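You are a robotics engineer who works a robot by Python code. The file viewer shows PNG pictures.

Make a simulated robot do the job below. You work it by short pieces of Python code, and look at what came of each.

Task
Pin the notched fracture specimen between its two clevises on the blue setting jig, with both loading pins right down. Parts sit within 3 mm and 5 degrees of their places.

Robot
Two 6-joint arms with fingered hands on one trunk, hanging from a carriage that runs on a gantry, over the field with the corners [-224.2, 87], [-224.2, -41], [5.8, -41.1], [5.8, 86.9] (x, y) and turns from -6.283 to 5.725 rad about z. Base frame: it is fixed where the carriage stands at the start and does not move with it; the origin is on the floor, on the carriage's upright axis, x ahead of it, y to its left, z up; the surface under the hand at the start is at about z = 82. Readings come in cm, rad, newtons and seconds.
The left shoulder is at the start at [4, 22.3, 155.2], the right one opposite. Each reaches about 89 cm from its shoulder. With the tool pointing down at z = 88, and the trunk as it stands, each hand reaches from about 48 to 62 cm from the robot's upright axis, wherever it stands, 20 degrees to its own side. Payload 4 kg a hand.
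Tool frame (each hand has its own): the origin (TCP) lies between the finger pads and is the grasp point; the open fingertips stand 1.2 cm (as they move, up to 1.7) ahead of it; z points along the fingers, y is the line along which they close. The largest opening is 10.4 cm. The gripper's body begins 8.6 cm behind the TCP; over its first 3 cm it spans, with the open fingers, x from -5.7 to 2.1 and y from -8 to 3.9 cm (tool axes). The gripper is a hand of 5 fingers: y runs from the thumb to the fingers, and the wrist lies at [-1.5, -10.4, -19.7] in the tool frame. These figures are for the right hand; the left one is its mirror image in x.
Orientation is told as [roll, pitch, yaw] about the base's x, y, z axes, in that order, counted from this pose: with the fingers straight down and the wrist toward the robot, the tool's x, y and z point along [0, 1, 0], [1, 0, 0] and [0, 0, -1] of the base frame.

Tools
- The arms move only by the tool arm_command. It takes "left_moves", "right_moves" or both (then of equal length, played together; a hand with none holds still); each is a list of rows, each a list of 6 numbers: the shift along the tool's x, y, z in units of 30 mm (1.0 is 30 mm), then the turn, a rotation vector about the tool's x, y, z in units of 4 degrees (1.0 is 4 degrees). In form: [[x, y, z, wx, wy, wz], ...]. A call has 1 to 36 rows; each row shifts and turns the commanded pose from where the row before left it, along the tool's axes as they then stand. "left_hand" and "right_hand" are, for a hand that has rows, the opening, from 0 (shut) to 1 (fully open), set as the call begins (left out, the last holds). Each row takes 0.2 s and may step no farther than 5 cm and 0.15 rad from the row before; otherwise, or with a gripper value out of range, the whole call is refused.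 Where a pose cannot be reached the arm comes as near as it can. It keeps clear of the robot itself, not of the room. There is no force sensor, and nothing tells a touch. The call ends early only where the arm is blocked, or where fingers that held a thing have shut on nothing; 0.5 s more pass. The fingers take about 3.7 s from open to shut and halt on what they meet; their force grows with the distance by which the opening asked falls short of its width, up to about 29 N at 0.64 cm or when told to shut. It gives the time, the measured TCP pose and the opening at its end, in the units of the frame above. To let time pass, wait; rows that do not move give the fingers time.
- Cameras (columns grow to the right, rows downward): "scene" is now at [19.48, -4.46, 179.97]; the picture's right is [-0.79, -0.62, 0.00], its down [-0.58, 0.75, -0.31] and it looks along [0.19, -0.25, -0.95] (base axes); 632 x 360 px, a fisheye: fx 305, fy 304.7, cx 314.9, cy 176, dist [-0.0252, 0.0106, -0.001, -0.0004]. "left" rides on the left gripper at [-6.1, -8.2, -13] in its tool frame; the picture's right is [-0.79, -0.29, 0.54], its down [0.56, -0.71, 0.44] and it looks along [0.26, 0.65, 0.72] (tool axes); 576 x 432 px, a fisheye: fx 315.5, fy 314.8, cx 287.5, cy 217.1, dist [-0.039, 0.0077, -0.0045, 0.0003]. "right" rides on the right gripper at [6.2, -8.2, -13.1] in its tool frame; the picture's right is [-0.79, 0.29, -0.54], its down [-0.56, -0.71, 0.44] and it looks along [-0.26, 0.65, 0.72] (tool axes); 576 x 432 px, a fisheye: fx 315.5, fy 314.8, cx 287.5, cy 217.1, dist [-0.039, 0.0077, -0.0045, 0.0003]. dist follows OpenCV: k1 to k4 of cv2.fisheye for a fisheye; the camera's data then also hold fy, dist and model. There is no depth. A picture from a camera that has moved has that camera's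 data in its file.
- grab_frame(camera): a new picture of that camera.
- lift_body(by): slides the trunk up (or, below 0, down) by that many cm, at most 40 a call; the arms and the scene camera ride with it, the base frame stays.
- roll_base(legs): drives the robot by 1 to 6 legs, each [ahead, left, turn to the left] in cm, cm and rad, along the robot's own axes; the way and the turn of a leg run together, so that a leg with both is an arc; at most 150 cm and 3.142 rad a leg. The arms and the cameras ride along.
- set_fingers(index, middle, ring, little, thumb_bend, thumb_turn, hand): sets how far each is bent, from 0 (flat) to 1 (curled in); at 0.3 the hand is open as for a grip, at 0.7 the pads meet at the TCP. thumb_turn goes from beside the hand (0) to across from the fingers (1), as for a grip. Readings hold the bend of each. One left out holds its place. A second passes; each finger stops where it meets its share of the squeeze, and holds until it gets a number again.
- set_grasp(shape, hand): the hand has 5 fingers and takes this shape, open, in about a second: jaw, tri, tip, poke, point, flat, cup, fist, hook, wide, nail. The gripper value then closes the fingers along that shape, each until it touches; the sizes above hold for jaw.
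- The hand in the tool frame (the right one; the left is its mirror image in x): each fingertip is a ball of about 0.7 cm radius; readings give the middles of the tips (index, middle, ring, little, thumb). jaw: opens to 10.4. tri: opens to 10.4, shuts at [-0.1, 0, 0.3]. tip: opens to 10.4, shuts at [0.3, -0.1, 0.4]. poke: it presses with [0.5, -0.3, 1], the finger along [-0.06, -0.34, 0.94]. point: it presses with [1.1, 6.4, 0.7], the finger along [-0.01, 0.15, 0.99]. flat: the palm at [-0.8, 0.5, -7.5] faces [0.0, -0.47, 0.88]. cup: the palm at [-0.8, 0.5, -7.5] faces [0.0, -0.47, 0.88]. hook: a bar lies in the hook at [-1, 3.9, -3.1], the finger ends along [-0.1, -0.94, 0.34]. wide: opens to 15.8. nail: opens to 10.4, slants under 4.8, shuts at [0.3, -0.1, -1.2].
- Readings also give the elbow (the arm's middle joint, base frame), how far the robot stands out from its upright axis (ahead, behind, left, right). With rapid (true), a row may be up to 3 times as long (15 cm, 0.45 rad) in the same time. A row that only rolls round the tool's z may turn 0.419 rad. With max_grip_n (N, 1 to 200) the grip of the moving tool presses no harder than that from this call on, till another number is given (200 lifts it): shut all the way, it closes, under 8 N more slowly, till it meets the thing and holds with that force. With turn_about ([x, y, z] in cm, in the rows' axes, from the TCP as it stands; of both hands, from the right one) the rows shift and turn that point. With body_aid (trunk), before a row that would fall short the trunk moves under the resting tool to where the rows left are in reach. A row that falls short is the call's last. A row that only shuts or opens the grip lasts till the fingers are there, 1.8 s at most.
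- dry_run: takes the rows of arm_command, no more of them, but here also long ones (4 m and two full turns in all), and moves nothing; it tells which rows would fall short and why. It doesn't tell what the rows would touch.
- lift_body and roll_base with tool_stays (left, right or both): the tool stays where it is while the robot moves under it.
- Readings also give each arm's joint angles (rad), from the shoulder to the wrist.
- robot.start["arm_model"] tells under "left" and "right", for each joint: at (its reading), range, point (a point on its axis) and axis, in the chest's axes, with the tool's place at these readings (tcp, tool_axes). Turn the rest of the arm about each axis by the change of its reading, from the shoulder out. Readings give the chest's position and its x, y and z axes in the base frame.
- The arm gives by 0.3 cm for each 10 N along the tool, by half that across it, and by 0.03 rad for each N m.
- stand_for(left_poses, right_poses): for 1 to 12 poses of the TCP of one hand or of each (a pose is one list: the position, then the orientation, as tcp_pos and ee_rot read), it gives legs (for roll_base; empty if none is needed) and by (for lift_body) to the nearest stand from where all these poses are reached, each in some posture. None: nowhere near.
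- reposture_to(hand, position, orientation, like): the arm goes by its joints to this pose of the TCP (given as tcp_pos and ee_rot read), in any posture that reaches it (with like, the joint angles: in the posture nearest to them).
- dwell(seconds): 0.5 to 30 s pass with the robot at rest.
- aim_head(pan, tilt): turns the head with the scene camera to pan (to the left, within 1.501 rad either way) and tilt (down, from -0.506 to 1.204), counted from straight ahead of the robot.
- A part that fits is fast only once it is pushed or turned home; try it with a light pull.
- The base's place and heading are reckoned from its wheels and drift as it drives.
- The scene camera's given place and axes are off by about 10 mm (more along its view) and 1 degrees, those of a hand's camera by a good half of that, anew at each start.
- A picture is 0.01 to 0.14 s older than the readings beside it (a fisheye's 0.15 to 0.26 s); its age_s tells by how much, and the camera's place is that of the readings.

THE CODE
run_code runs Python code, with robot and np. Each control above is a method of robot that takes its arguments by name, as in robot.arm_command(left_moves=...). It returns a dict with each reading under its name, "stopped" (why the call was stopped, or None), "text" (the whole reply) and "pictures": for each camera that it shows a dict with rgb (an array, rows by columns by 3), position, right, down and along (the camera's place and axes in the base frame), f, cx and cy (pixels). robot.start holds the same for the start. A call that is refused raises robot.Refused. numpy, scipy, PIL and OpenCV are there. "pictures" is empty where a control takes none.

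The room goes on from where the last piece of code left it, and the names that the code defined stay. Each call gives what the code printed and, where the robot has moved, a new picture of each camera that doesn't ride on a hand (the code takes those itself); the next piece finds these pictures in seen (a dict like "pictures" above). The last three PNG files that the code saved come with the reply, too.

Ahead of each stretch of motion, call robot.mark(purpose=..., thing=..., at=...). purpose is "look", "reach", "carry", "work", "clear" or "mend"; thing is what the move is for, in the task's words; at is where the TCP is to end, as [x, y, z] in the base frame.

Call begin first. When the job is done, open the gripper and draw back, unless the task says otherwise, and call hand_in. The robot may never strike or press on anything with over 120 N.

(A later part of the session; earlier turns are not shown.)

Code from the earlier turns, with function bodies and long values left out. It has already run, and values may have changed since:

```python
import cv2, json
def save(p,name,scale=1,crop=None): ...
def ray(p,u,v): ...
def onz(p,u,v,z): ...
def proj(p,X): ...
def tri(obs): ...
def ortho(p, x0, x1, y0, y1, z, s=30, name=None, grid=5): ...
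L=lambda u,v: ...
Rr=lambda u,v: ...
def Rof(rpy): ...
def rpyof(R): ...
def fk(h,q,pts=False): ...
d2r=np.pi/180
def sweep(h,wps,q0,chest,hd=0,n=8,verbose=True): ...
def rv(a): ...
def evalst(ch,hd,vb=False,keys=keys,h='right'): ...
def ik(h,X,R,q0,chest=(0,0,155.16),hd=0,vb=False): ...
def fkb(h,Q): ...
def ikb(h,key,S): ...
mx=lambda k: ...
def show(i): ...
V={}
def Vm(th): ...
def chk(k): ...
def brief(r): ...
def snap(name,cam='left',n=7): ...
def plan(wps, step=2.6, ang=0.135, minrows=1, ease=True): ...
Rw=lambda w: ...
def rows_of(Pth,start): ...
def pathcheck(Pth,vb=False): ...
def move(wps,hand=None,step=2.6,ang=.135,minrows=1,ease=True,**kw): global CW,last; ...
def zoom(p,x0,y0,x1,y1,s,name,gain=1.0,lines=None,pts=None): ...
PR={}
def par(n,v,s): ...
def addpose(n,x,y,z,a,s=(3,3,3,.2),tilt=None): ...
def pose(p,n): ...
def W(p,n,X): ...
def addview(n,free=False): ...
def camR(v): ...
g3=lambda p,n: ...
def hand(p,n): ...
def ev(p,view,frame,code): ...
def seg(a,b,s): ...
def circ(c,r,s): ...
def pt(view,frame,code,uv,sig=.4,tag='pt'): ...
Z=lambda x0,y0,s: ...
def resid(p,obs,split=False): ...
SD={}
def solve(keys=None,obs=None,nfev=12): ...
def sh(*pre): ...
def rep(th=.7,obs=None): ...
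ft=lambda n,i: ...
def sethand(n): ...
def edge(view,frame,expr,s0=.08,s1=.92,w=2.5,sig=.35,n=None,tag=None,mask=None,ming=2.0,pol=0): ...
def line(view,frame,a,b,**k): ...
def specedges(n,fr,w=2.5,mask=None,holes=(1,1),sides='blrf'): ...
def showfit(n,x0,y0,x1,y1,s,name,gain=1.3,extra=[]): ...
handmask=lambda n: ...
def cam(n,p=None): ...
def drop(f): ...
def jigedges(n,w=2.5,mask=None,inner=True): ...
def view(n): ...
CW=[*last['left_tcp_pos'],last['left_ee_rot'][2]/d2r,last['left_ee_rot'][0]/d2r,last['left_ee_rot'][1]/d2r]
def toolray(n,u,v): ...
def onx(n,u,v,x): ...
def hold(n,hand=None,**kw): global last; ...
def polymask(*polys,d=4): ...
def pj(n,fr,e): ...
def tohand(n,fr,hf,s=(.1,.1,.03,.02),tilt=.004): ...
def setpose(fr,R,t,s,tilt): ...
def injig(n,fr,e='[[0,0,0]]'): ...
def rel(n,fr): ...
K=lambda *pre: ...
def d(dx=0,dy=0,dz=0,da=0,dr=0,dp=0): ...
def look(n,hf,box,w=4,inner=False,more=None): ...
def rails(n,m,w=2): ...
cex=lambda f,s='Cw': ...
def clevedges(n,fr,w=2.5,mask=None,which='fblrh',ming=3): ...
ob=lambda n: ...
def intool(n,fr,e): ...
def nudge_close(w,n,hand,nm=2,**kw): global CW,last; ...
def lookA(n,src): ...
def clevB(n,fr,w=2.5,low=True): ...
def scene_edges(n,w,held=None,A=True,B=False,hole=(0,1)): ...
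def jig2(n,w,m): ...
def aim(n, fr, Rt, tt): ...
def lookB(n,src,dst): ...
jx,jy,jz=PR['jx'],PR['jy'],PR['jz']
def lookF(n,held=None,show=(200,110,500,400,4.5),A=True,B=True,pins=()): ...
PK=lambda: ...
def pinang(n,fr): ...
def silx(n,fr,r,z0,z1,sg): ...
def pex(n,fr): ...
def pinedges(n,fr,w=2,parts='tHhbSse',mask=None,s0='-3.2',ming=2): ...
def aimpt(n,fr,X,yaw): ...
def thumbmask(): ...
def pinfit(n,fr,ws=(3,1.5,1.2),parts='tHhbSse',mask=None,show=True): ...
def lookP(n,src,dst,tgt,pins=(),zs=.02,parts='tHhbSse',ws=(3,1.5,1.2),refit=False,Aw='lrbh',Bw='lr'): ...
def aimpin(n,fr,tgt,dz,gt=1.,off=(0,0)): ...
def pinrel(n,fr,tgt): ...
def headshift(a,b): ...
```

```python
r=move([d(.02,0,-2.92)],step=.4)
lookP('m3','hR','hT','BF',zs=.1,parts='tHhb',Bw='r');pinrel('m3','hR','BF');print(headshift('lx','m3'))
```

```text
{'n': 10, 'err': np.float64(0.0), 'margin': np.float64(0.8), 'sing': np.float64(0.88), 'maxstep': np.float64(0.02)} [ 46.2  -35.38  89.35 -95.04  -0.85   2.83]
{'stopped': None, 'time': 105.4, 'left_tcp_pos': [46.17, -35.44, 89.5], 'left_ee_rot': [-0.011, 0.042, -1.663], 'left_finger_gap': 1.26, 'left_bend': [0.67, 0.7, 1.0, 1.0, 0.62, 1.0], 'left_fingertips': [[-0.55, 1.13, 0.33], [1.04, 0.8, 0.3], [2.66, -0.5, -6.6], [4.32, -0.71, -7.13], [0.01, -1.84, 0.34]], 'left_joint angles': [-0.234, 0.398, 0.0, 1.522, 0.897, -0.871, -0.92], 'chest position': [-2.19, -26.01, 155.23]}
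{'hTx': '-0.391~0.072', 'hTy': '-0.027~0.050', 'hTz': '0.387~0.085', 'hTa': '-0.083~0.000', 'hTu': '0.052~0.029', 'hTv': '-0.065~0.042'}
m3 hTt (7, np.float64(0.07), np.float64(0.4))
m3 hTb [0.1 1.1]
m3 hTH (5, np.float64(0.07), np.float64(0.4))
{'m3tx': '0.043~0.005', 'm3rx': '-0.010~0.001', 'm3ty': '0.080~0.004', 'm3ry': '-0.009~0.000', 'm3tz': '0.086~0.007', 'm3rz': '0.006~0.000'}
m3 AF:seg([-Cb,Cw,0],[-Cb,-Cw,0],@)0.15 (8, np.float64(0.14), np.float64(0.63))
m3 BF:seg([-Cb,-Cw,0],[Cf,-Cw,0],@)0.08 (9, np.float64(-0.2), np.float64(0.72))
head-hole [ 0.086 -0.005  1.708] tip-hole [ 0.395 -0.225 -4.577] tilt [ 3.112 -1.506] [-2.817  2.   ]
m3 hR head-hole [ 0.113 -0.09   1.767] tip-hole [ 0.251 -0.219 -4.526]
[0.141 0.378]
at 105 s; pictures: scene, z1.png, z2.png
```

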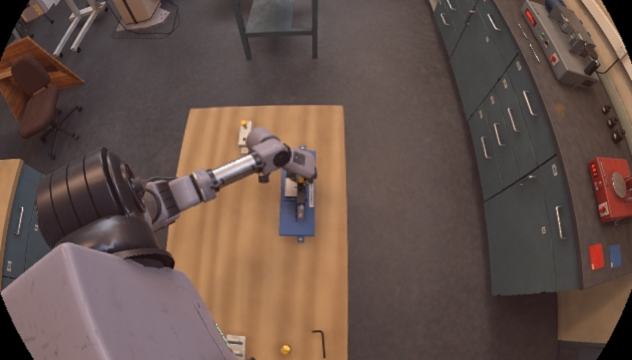

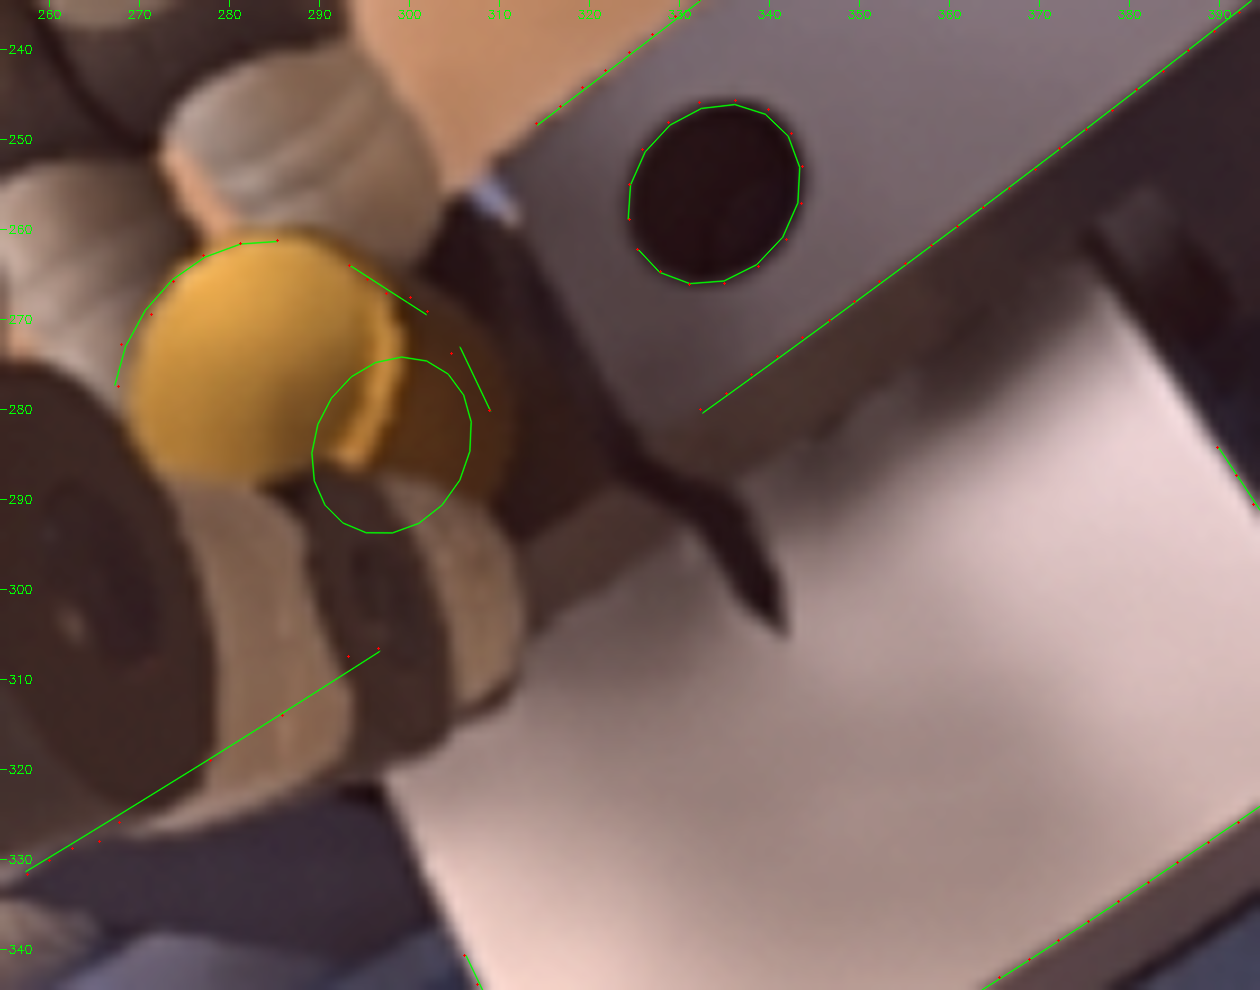

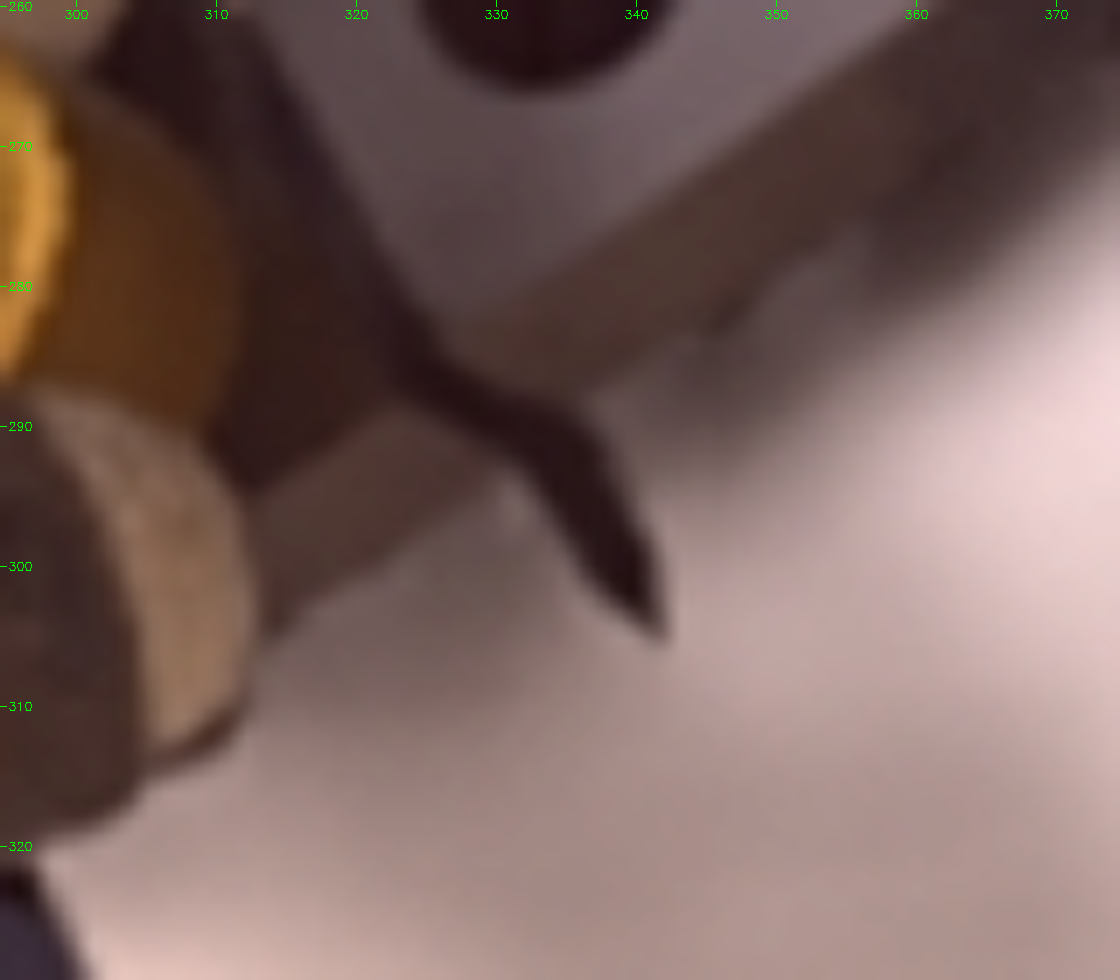

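```python
r=move([d(-.03,.03,-.17)],step=.2)
robot.mark(purpose='clear',thing='first loading pin',at=[46.2,-35.3,92.5])
hold(3,.36)
robot.mark(purpose='reach',thing='second loading pin',at=[PR['P2x'],PR['P2y'],88.4])
r=move([d(0,.1,2.6),[49.5,-32.5,94.2,-80,0,1]],step=1.4)
R,t=pose(PR,'BF');addpose('PB',t[0],t[1],t[2]+1.7,0,(.1,.1,.4,1e-4))
lookF('m4',show=(270,180,520,400,5.5),B=False,pins=['PB'])
def seat(n,fr,cl):
    R,t=pose(PR,cl);addpose(fr,t[0],t[1],t[2]+1.7,0,(.03,.03,.4,1e-4))
    for w in(3,1.5): pinedges(n,fr,w,'tHhb',mask=handmask(n));solve(K(fr),[o for o in ob(n) if o[1]==fr])
    print(fr,g3(PR,fr)-t,SD[fr+'z']);rep(.4,[o for o in ob(n) if o[1]==fr])
clevedges('m4','Bm4',which='b');solve(K('Bm4'),ob('m4'));print(rel('m4','Bm4'));seat('m4','PB','Bm4');showfit('m4',310,195,450,310,9,'z2.png',1.5)
```

```text
{'n': 3, 'err': np.float64(0.0), 'margin': np.float64(0.79), 'sing': np.float64(0.88), 'maxstep': np.float64(0.01)} [ 46.17 -35.35  89.18 -95.04  -0.85   2.83]
{'stopped': None, 'time': 106.1, 'left_tcp_pos': [46.18, -35.48, 89.45], 'left_ee_rot': [-0.009, 0.042, -1.663], 'left_finger_gap': 1.28, 'left_bend': [0.68, 0.7, 1.0, 1.0, 0.62, 1.0], 'left_fingertips': [[-0.55, 1.13, 0.33], [1.04, 0.8, 0.3], [2.66, -0.5, -6.6], [4.32, -0.71, -7.13], [0.05, -1.89, 0.33]], 'left_joint angles': [-0.232, 0.396, 0.0, 1.518, 0.897, -0.869, -0.923], 'chest position': [-2.18, -26.02, 155.23]}
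{'stopped': None, 'time': 107.9, 'left_tcp_pos': [46.03, -35.27, 89.29], 'left_ee_rot': [-0.017, 0.049, -1.661], 'left_finger_gap': 3.96, 'left_bend': [0.55, 0.56, 0.95, 0.96, 0.55, 1.0], 'left_fingertips': [[-0.82, 2.6, 0.42], [0.99, 2.65, 0.41], [2.64, -0.65, -5.61], [4.22, -0.95, -6.2], [0.01, -2.69, 0.37]], 'left_joint angles': [-0.227, 0.394, 0.0, 1.511, 0.899, -0.878, -0.925], 'chest position': [-2.19, -26.02, 155.22]}
{'n': 8, 'err': np.float64(0.0), 'margin': np.float64(0.77), 'sing': np.float64(0.72), 'maxstep': np.float64(0.09)} [ 49.5 -32.5  94.2 -80.   -0.    1. ]
{'stopped': None, 'time': 110.0, 'left_tcp_pos': [49.43, -32.43, 94.2], 'left_ee_rot': [-0.004, 0.018, -1.4], 'left_finger_gap': 3.91, 'left_bend': [0.55, 0.56, 0.95, 0.96, 0.55, 1.0], 'left_fingertips': [[-0.82, 2.6, 0.42], [0.99, 2.65, 0.41], [2.64, -0.65, -5.61], [4.22, -0.95, -6.2], [0.01, -2.69, 0.37]], 'left_joint angles': [-0.386, 0.538, 0.0, 1.705, 0.81, -0.723, -0.494], 'chest position': [-2.19, -26.02, 155.22]}
{'m4tx': '0.187~0.034', 'm4rx': '-0.005~0.002', 'm4ty': '-0.032~0.021', 'm4ry': '-0.004~0.002', 'm4tz': '0.122~0.013', 'm4rz': '-0.003~0.001'}
m4 j:seg([-pl,py1,-pt],[pl,py1,-pt],@)0.02 (24, np.float64(-0.16), np.float64(0.69))
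m4 j:seg([5,co,rh],[rl,co,rh],@)0.08 (15, np.float64(-0.18), np.float64(0.52))
m4 Am4:seg([-Cb,Cw,0],[-Cb,-Cw,0],@)0.15 (7, np.float64(0.22), np.float64(0.56))
m4 Am4:seg([-Cb,-Cw,0],[Cf,-Cw,0],@)0.08 (19, np.float64(0.31), np.float64(0.47))
m4 Bm4:seg([-Cb,Cw,0],[Cf,Cw,0],@)0.08 (8, np.float64(-0.66), np.float64(0.15))
A (array([-1.289, -0.092,  5.035]), array([ 0.   ,  0.   , -0.151]))
B (array([ 1.351, -0.076,  5.037]), array([   0.   ,    0.   , -179.881]))
S (array([0.051, 1.868, 3.782]), array([0.   , 0.   , 0.037])) [[-1.324 -0.005  3.782]
 [ 1.428 -0.003  3.782]]
tips [[ 4.457 -0.218 10.696]
 [ 6.249  0.042 10.706]
 [ 4.371  5.135 10.809]]
(array([ 1.429, -0.075,  5.037]), array([   0.   ,    0.   , -179.934]))
PB [-0.019  0.014  1.547] 0.04659859380012224
m4 PBH (5, np.float64(-0.26), np.float64(0.68))
m4 PBh (5, np.float64(0.37), np.float64(0.49))
at 110 s; pictures: scene, z1.png, z2.png
```

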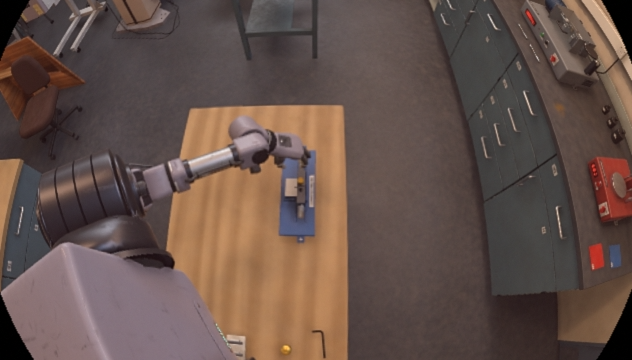

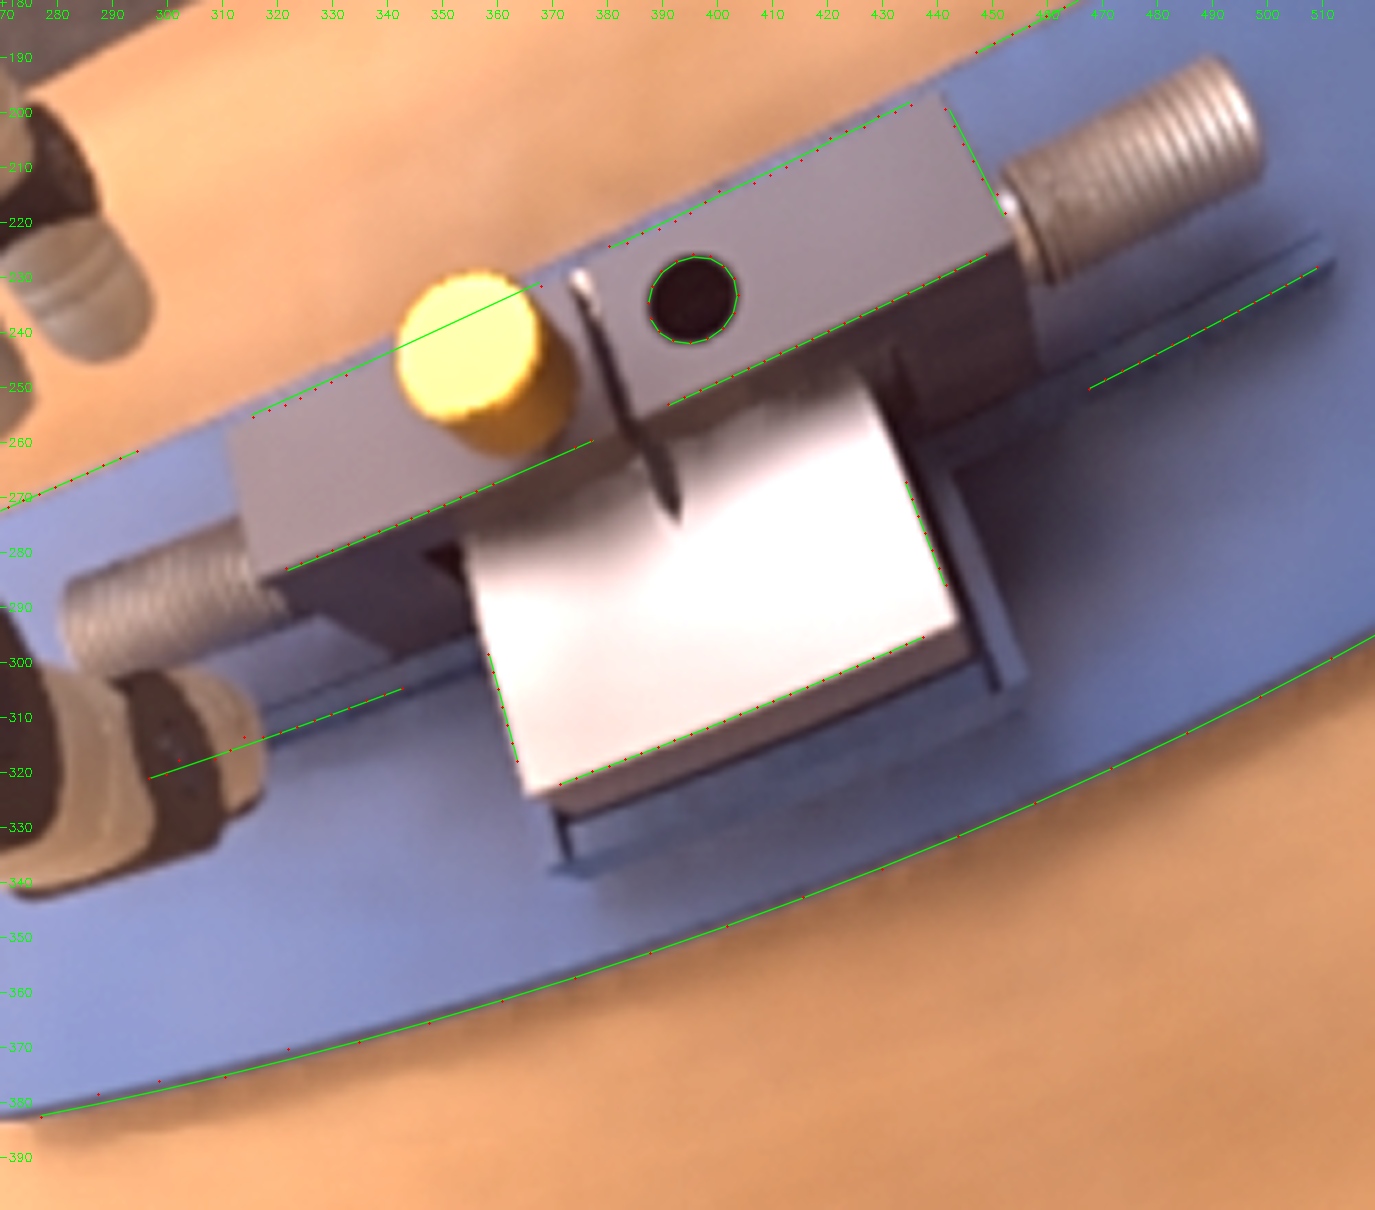

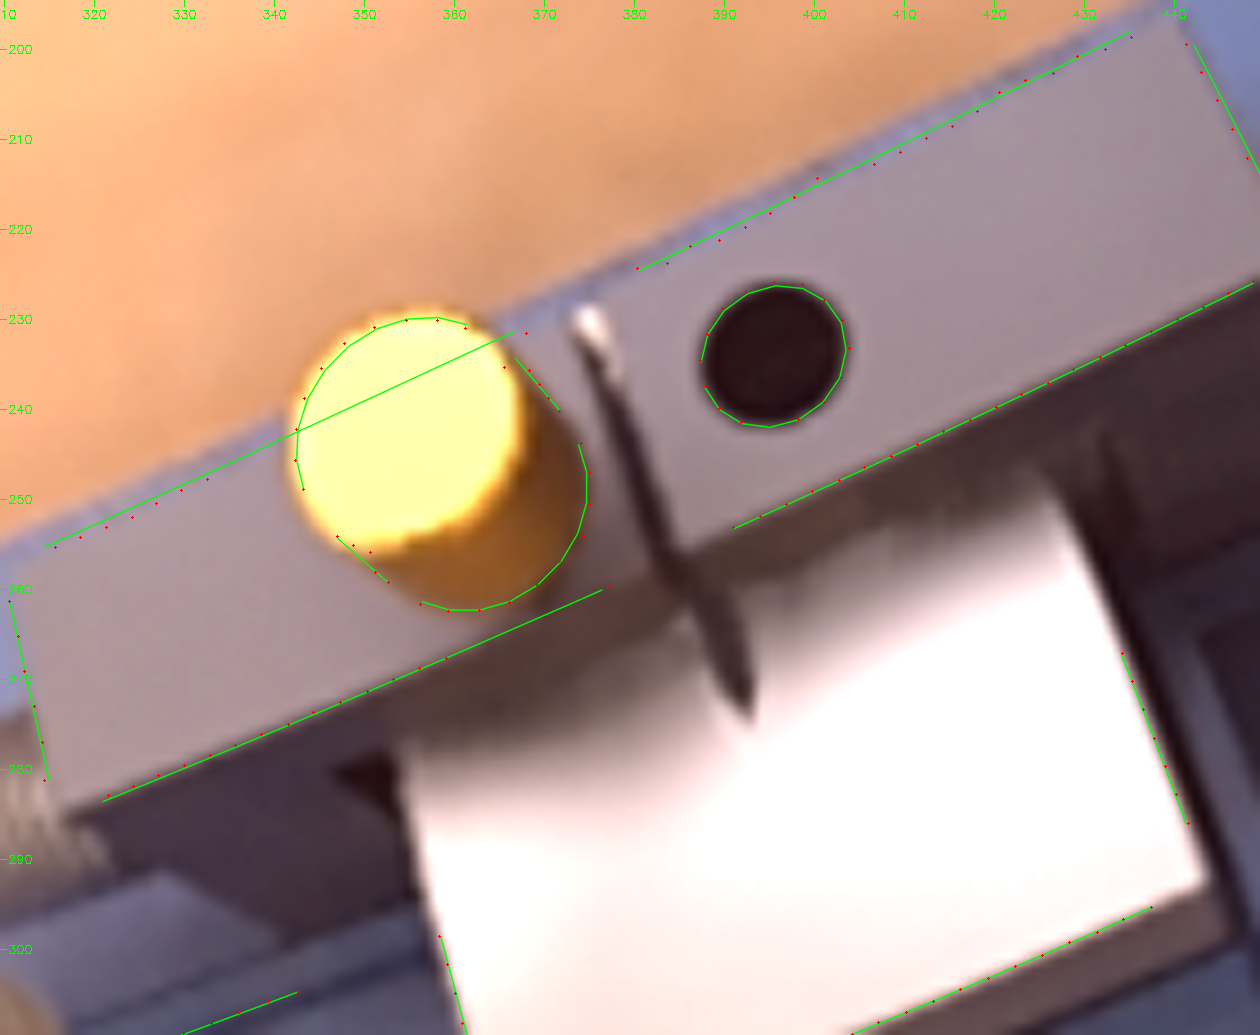

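```python
for f,src in(('SG','Sm4'),('AF','Am4'),('BF','Bm4')): R,t=pose(PR,src);t=t+[-.04,0,0];setpose(f,R,t,(.1,.1,.02,.02),.004 if f=='SG' else None)
PR['PBx']-=.04
p2=g3(PR,'P2')
wp=[[59,-24,95.5,-35,0,0],[p2[0]-1,p2[1]-.8,92.8,5,0,0],[p2[0]-.1,p2[1]-.2,90.8,12,0,0]]
print(pathcheck(plan(wp+[[p2[0],p2[1],88.3,12,0,0]],2)))
r=move(wp,step=2)
view('m5')
for w in(4,1.5):
    pinedges('m5','P2',w,'tHhb')
    for s in(1,-1): edge('m5','P2',silx('m5','P2','Pq','-2.9','-3.9',s),w=w,tag='P2s%d'%s)
    solve(K('m5'),ob('m5'))
sh('m5');print(intool('m5','P2','[[0,0,0],[0,0,-Pl]]'))
showfit('m5',250,220,400,380,7,'z1.png',1.2,extra=[('w','circ([kxx,kyy,kz],.65,np.linspace(0,1,20))')])
```

```text
{'n': 18, 'err': np.float64(0.0), 'margin': np.float64(0.67), 'sing': np.float64(0.52), 'maxstep': np.float64(0.19)}
{'n': 16, 'err': np.float64(0.0), 'margin': np.float64(0.67), 'sing': np.float64(0.52), 'maxstep': np.float64(0.2)} [ 68.05 -14.28  90.8   12.     0.     0.  ]
{'stopped': None, 'time': 113.6, 'left_tcp_pos': [67.99, -14.36, 90.87], 'left_ee_rot': [-0.005, 0.003, 0.208], 'left_finger_gap': 3.91, 'left_bend': [0.55, 0.56, 0.95, 0.96, 0.55, 1.0], 'left_fingertips': [[-0.82, 2.6, 0.42], [0.99, 2.65, 0.41], [2.64, -0.65, -5.61], [4.22, -0.95, -6.2], [0.01, -2.69, 0.37]], 'left_joint angles': [-0.239, 0.599, 0.0, 1.082, -0.08, -0.67, 1.466], 'chest position': [-2.18, -26.01, 155.22]}
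{'m5tx': '-0.083~0.024', 'm5rx': '-0.000~0.003', 'm5ty': '0.099~0.026', 'm5ry': '-0.001~0.003', 'm5tz': '0.046~0.047', 'm5rz': '0.000~0.003'}
[[0.185 0.22  2.081]
 [0.218 0.244 8.377]]
at 114 s; pictures: scene, z1.png
```

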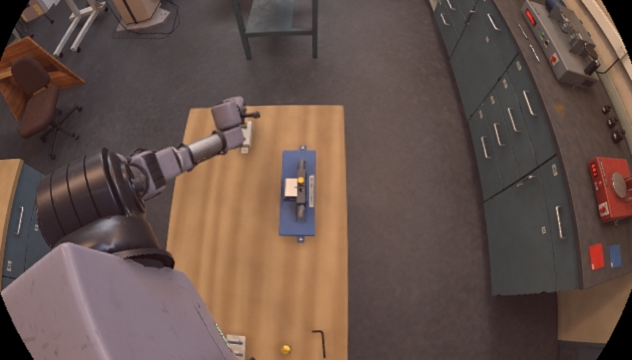

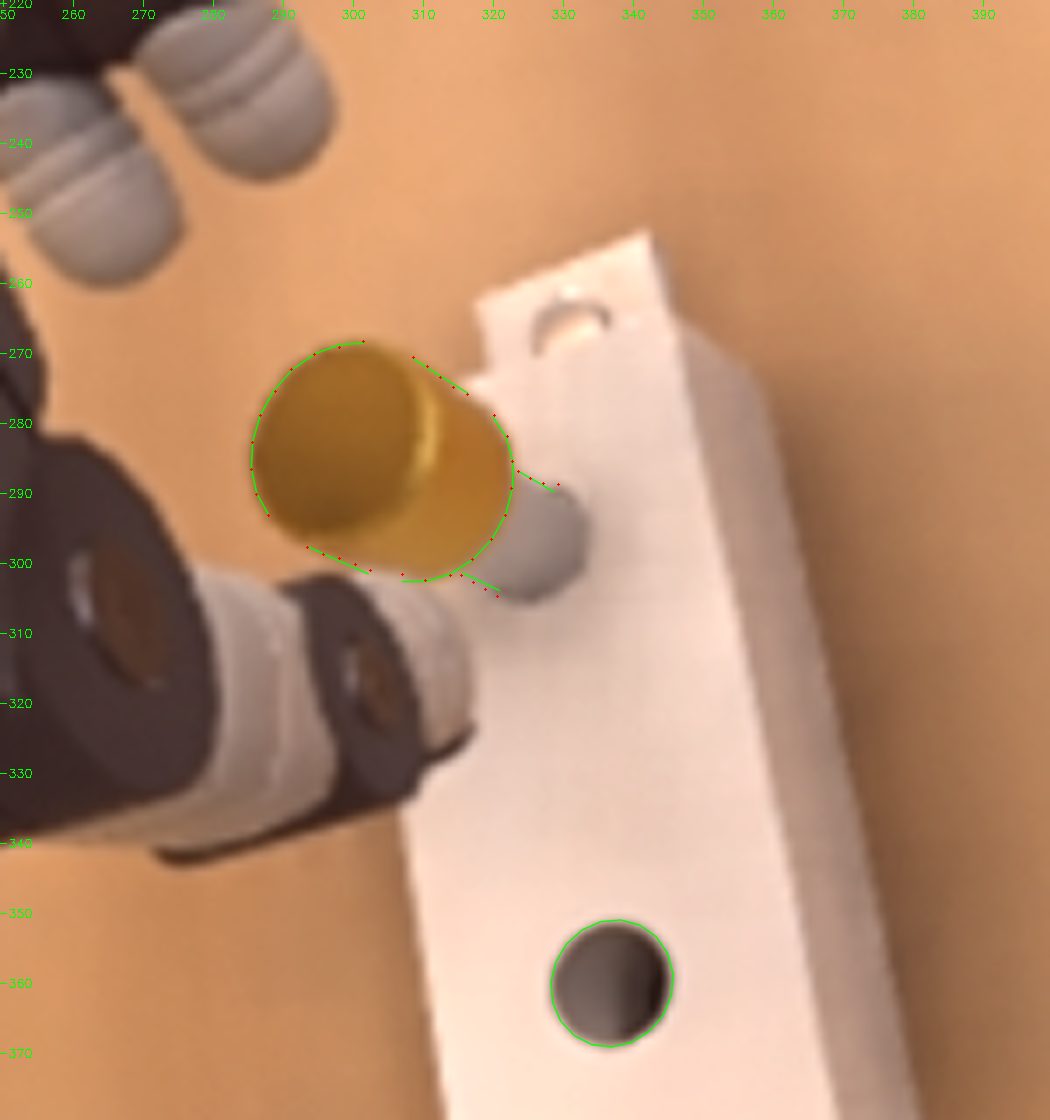

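```python
w_=aimpt('m5','P2',[.1,-.1,-.47],12);print(w_)
r=move([w_],step=.8)
view('m6')
for w in(4,1.5):
    pinedges('m6','P2',w,'tHhb');edge('m6','w','circ([kxx,kyy,kz],.63,@)',0,.94,n=12,w=w,sig=.7)
    for s in(1,-1): edge('m6','P2',silx('m6','P2','Pq','-2.9','-3.9',s),w=w,tag='P2s%d'%s)
    solve(K('m6'),ob('m6'))
sh('m6');print(intool('m6','P2','[[0,0,0],[0,0,-Pl]]'))
showfit('m6',240,220,390,380,7,'z1.png',1.2)
```

```text
[np.float64(68.34037126665763), np.float64(-14.146006937076148), np.float64(88.246818841097), 12, 0, 0]
{'n': 6, 'err': np.float64(0.01), 'margin': np.float64(0.87), 'sing': np.float64(0.57), 'maxstep': np.float64(0.05)} [ 68.34 -14.15  88.25  12.     0.     0.  ]
{'stopped': None, 'time': 115.2, 'left_tcp_pos': [68.26, -14.05, 88.18], 'left_ee_rot': [-0.005, 0.003, 0.207], 'left_finger_gap': 3.91, 'left_bend': [0.55, 0.56, 0.95, 0.96, 0.55, 1.0], 'left_fingertips': [[-0.82, 2.6, 0.42], [0.99, 2.65, 0.41], [2.64, -0.65, -5.61], [4.22, -0.95, -6.2], [0.01, -2.69, 0.37]], 'left_joint angles': [-0.147, 0.552, 0.0, 0.894, -0.143, -0.559, 1.459], 'chest position': [-2.19, -26.02, 155.22]}
{'m6tx': '0.025~0.017', 'm6rx': '-0.001~0.003', 'm6ty': '0.066~0.018', 'm6ry': '-0.001~0.003', 'm6tz': '0.186~0.032', 'm6rz': '0.002~0.003'}
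[[-0.017 -0.126 -0.496]
 [ 0.019 -0.103  5.799]]
at 115 s; pictures: scene, z1.png
```

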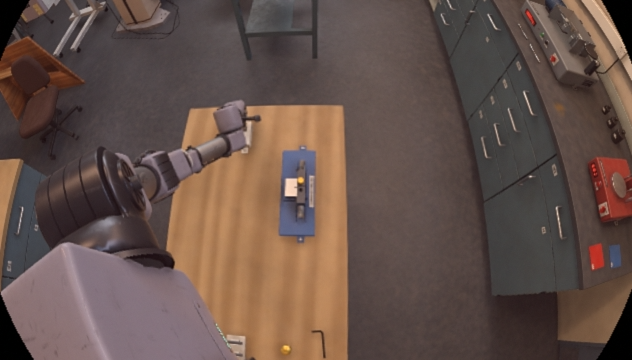

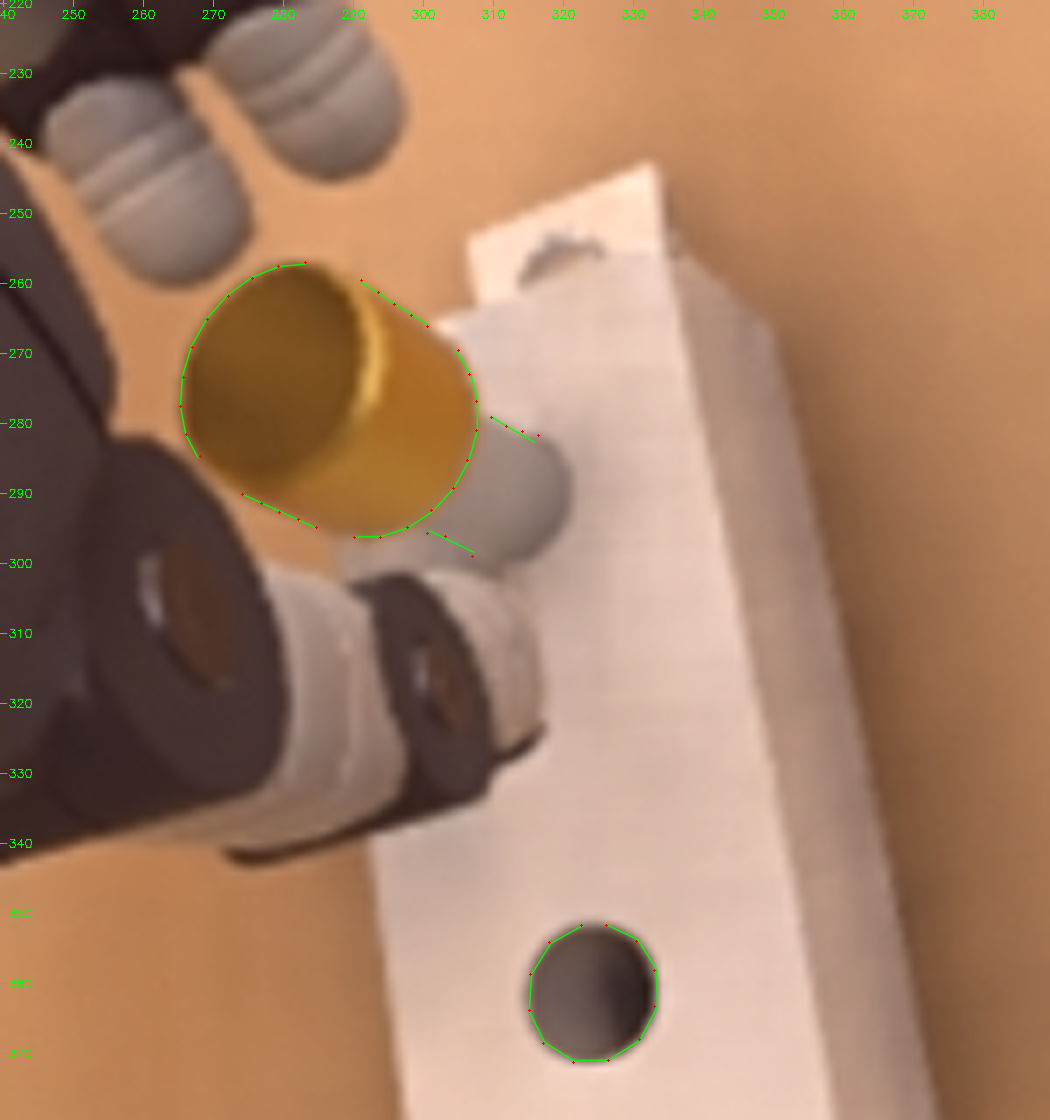

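```python
hold(9,0,max_grip_n=8)
view('m7');tohand('m6','P2','hU',(.3,.3,.04,1e-4),.03)
robot.mark(purpose='carry',thing='second loading pin',at=[PR['AFx'],PR['AFy']-.15,jz+6.35])
r=move([d(0,0,3.6)],step=.7)
view('m8');pinfit('m8','hU');print(headshift('m7','m8'));showfit('m8',250,240,380,340,9,'z1.png',1.3);zoom(V['m7'],250,240,380,340,9,'z2.png',1.3)
```

```text
{'stopped': None, 'time': 118.5, 'left_tcp_pos': [68.26, -14.04, 88.21], 'left_ee_rot': [-0.005, 0.003, 0.207], 'left_finger_gap': 1.27, 'left_bend': [0.65, 0.66, 1.0, 1.0, 0.65, 1.0], 'left_fingertips': [[-0.66, 1.33, 0.44], [1.0, 1.32, 0.42], [2.73, -0.53, -6.58], [4.23, -0.64, -7.11], [0.0, -1.48, 0.31]], 'left_joint angles': [-0.147, 0.552, 0.0, 0.894, -0.143, -0.56, 1.459], 'chest position': [-2.19, -26.02, 155.22]}
{'n': 8, 'err': np.float64(0.0), 'margin': np.float64(0.88), 'sing': np.float64(0.58), 'maxstep': np.float64(0.04)} [ 68.34 -14.15  91.85  12.     0.     0.  ]
{'stopped': None, 'time': 120.5, 'left_tcp_pos': [68.43, -14.18, 91.77], 'left_ee_rot': [-0.003, 0.003, 0.207], 'left_finger_gap': 1.26, 'left_bend': [0.65, 0.66, 1.0, 1.0, 0.65, 1.0], 'left_fingertips': [[-0.66, 1.33, 0.44], [1.0, 1.32, 0.42], [2.73, -0.53, -6.58], [4.23, -0.64, -7.11], [0.02, -1.35, 0.29]], 'left_joint angles': [-0.258, 0.621, 0.0, 1.117, -0.052, -0.691, 1.463], 'chest position': [-2.19, -26.01, 155.22]}
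{'hUx': '0.107~0.031', 'hUy': '-0.005~0.018', 'hUz': '0.504~0.037', 'hUa': '-0.210~0.000', 'hUu': '-0.001~0.003', 'hUv': '0.021~0.004'}
m8 hUt (8, np.float64(0.04), np.float64(0.42))
m8 hUH (5, np.float64(-0.3), np.float64(0.61))
m8 hUe (7, np.float64(-0.01), np.float64(0.42))
[ 0.563 -0.109]
at 121 s; pictures: scene, z1.png, z2.png
```

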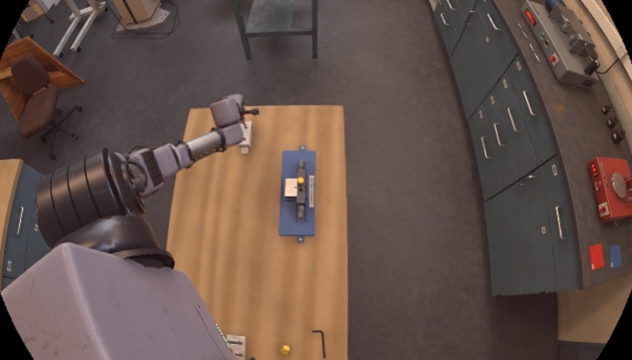

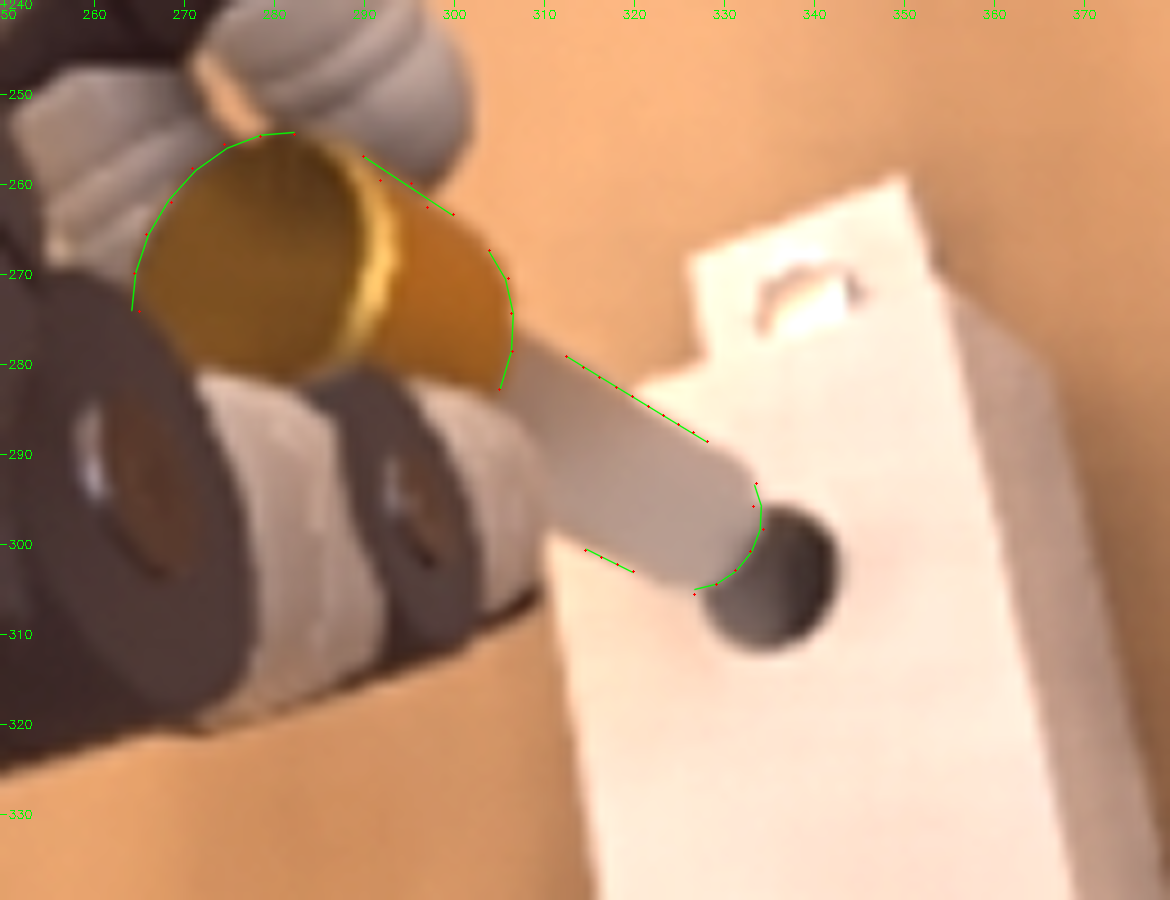

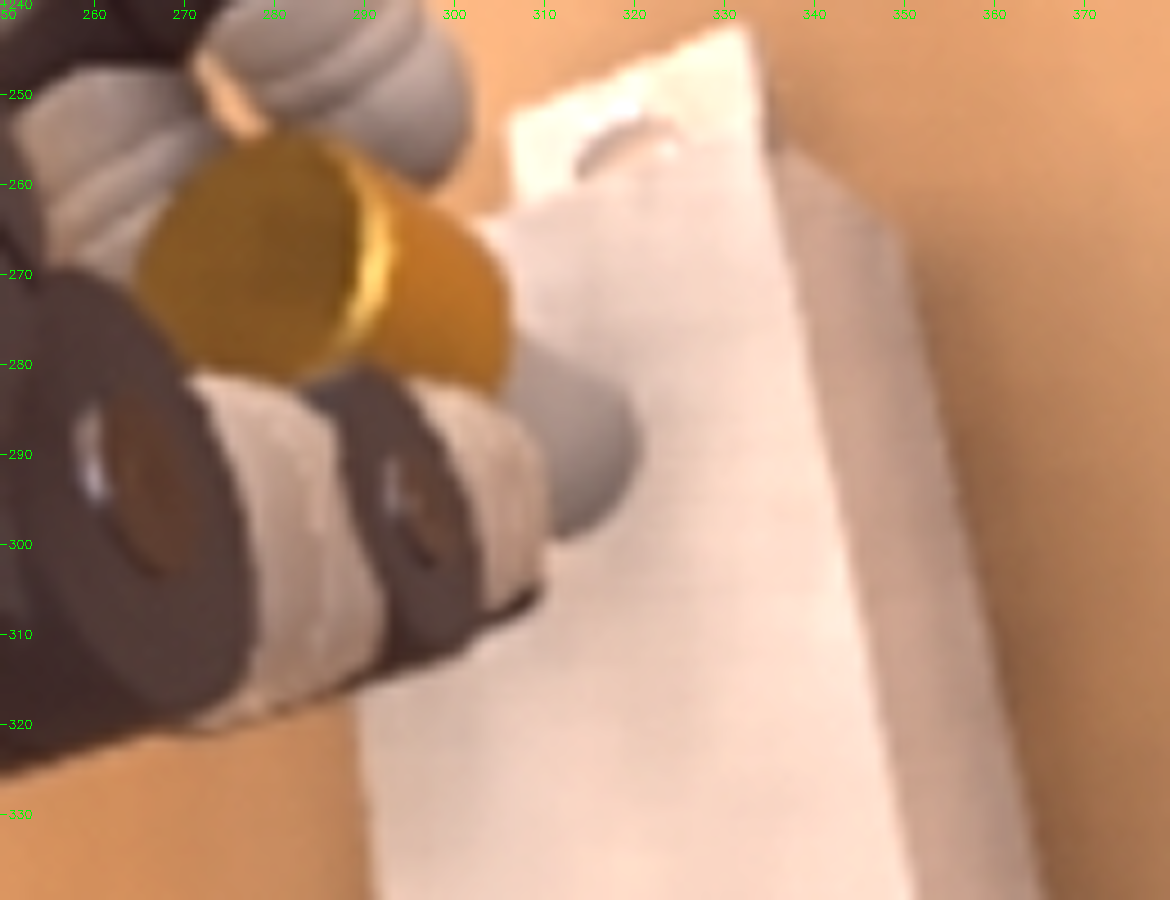

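```python
pinrel('m1','hP','BF')
xa,ya_=PR['AFx'],PR['AFy']
wp=[[61,-18,96,-12,0,0],[47.5,-27,97.4,-68,0,-1],[xa+.15,-32.5,96.6,-91,0,-1.6],[xa+.05,ya_+.1,94.8,-95,0,-1.7]]
print(pathcheck(plan(wp,1.8)))
r=move(wp,step=1.8)
lookP('m9','hU','hV','AF',pins=['PB'],Aw='lrb',Bw='r')
```

```text
m1 hP head-hole [0.054 0.022 6.094] tip-hole [ 0.055  0.016 -0.201]
{'n': 22, 'err': np.float64(0.0), 'margin': np.float64(0.46), 'sing': np.float64(0.45), 'maxstep': np.float64(0.2)}
{'n': 22, 'err': np.float64(0.0), 'margin': np.float64(0.46), 'sing': np.float64(0.45), 'maxstep': np.float64(0.2)} [ 43.51 -35.    94.8  -95.     0.    -1.7 ]
{'stopped': None, 'time': 125.4, 'left_tcp_pos': [43.56, -35.04, 94.82], 'left_ee_rot': [-0.005, -0.031, -1.662], 'left_finger_gap': 1.26, 'left_bend': [0.65, 0.66, 1.0, 1.0, 0.65, 1.0], 'left_fingertips': [[-0.66, 1.33, 0.44], [1.0, 1.32, 0.42], [2.73, -0.53, -6.58], [4.23, -0.64, -7.11], [-0.12, -1.49, 0.38]], 'left_joint angles': [-0.4, 0.468, 0.0, 1.796, 0.906, -0.834, -0.782], 'chest position': [-2.18, -26.02, 155.22]}
{'hVx': '0.090~0.020', 'hVy': '-0.007~0.013', 'hVz': '0.507~0.020', 'hVa': '-0.210~0.000', 'hVu': '-0.002~0.003', 'hVv': '0.019~0.004'}
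m9 hVt (8, np.float64(0.26), np.float64(0.65))
m9 hVH (5, np.float64(0.02), np.float64(0.49))
m9 hVs (3, np.float64(-0.18), np.float64(0.53))
m9 hVe (7, np.float64(-0.16), np.float64(0.45))
{'m9tx': '-0.085~0.010', 'm9rx': '-0.006~0.001', 'm9ty': '0.027~0.009', 'm9ry': '-0.005~0.001', 'm9tz': '0.095~0.010', 'm9rz': '0.004~0.001'}
m9 AF:seg([-Cb,Cw,0],[-Cb,-Cw,0],@)0.15 (7, np.float64(-0.26), np.float64(0.78))
head-hole [ 0.094 -0.01   7.177] tip-hole [ 0.086 -0.116  0.882] tilt [ 0.215 -0.943] [0.067 0.965]
at 125 s; pictures: scene, z1.png, z2.png
```

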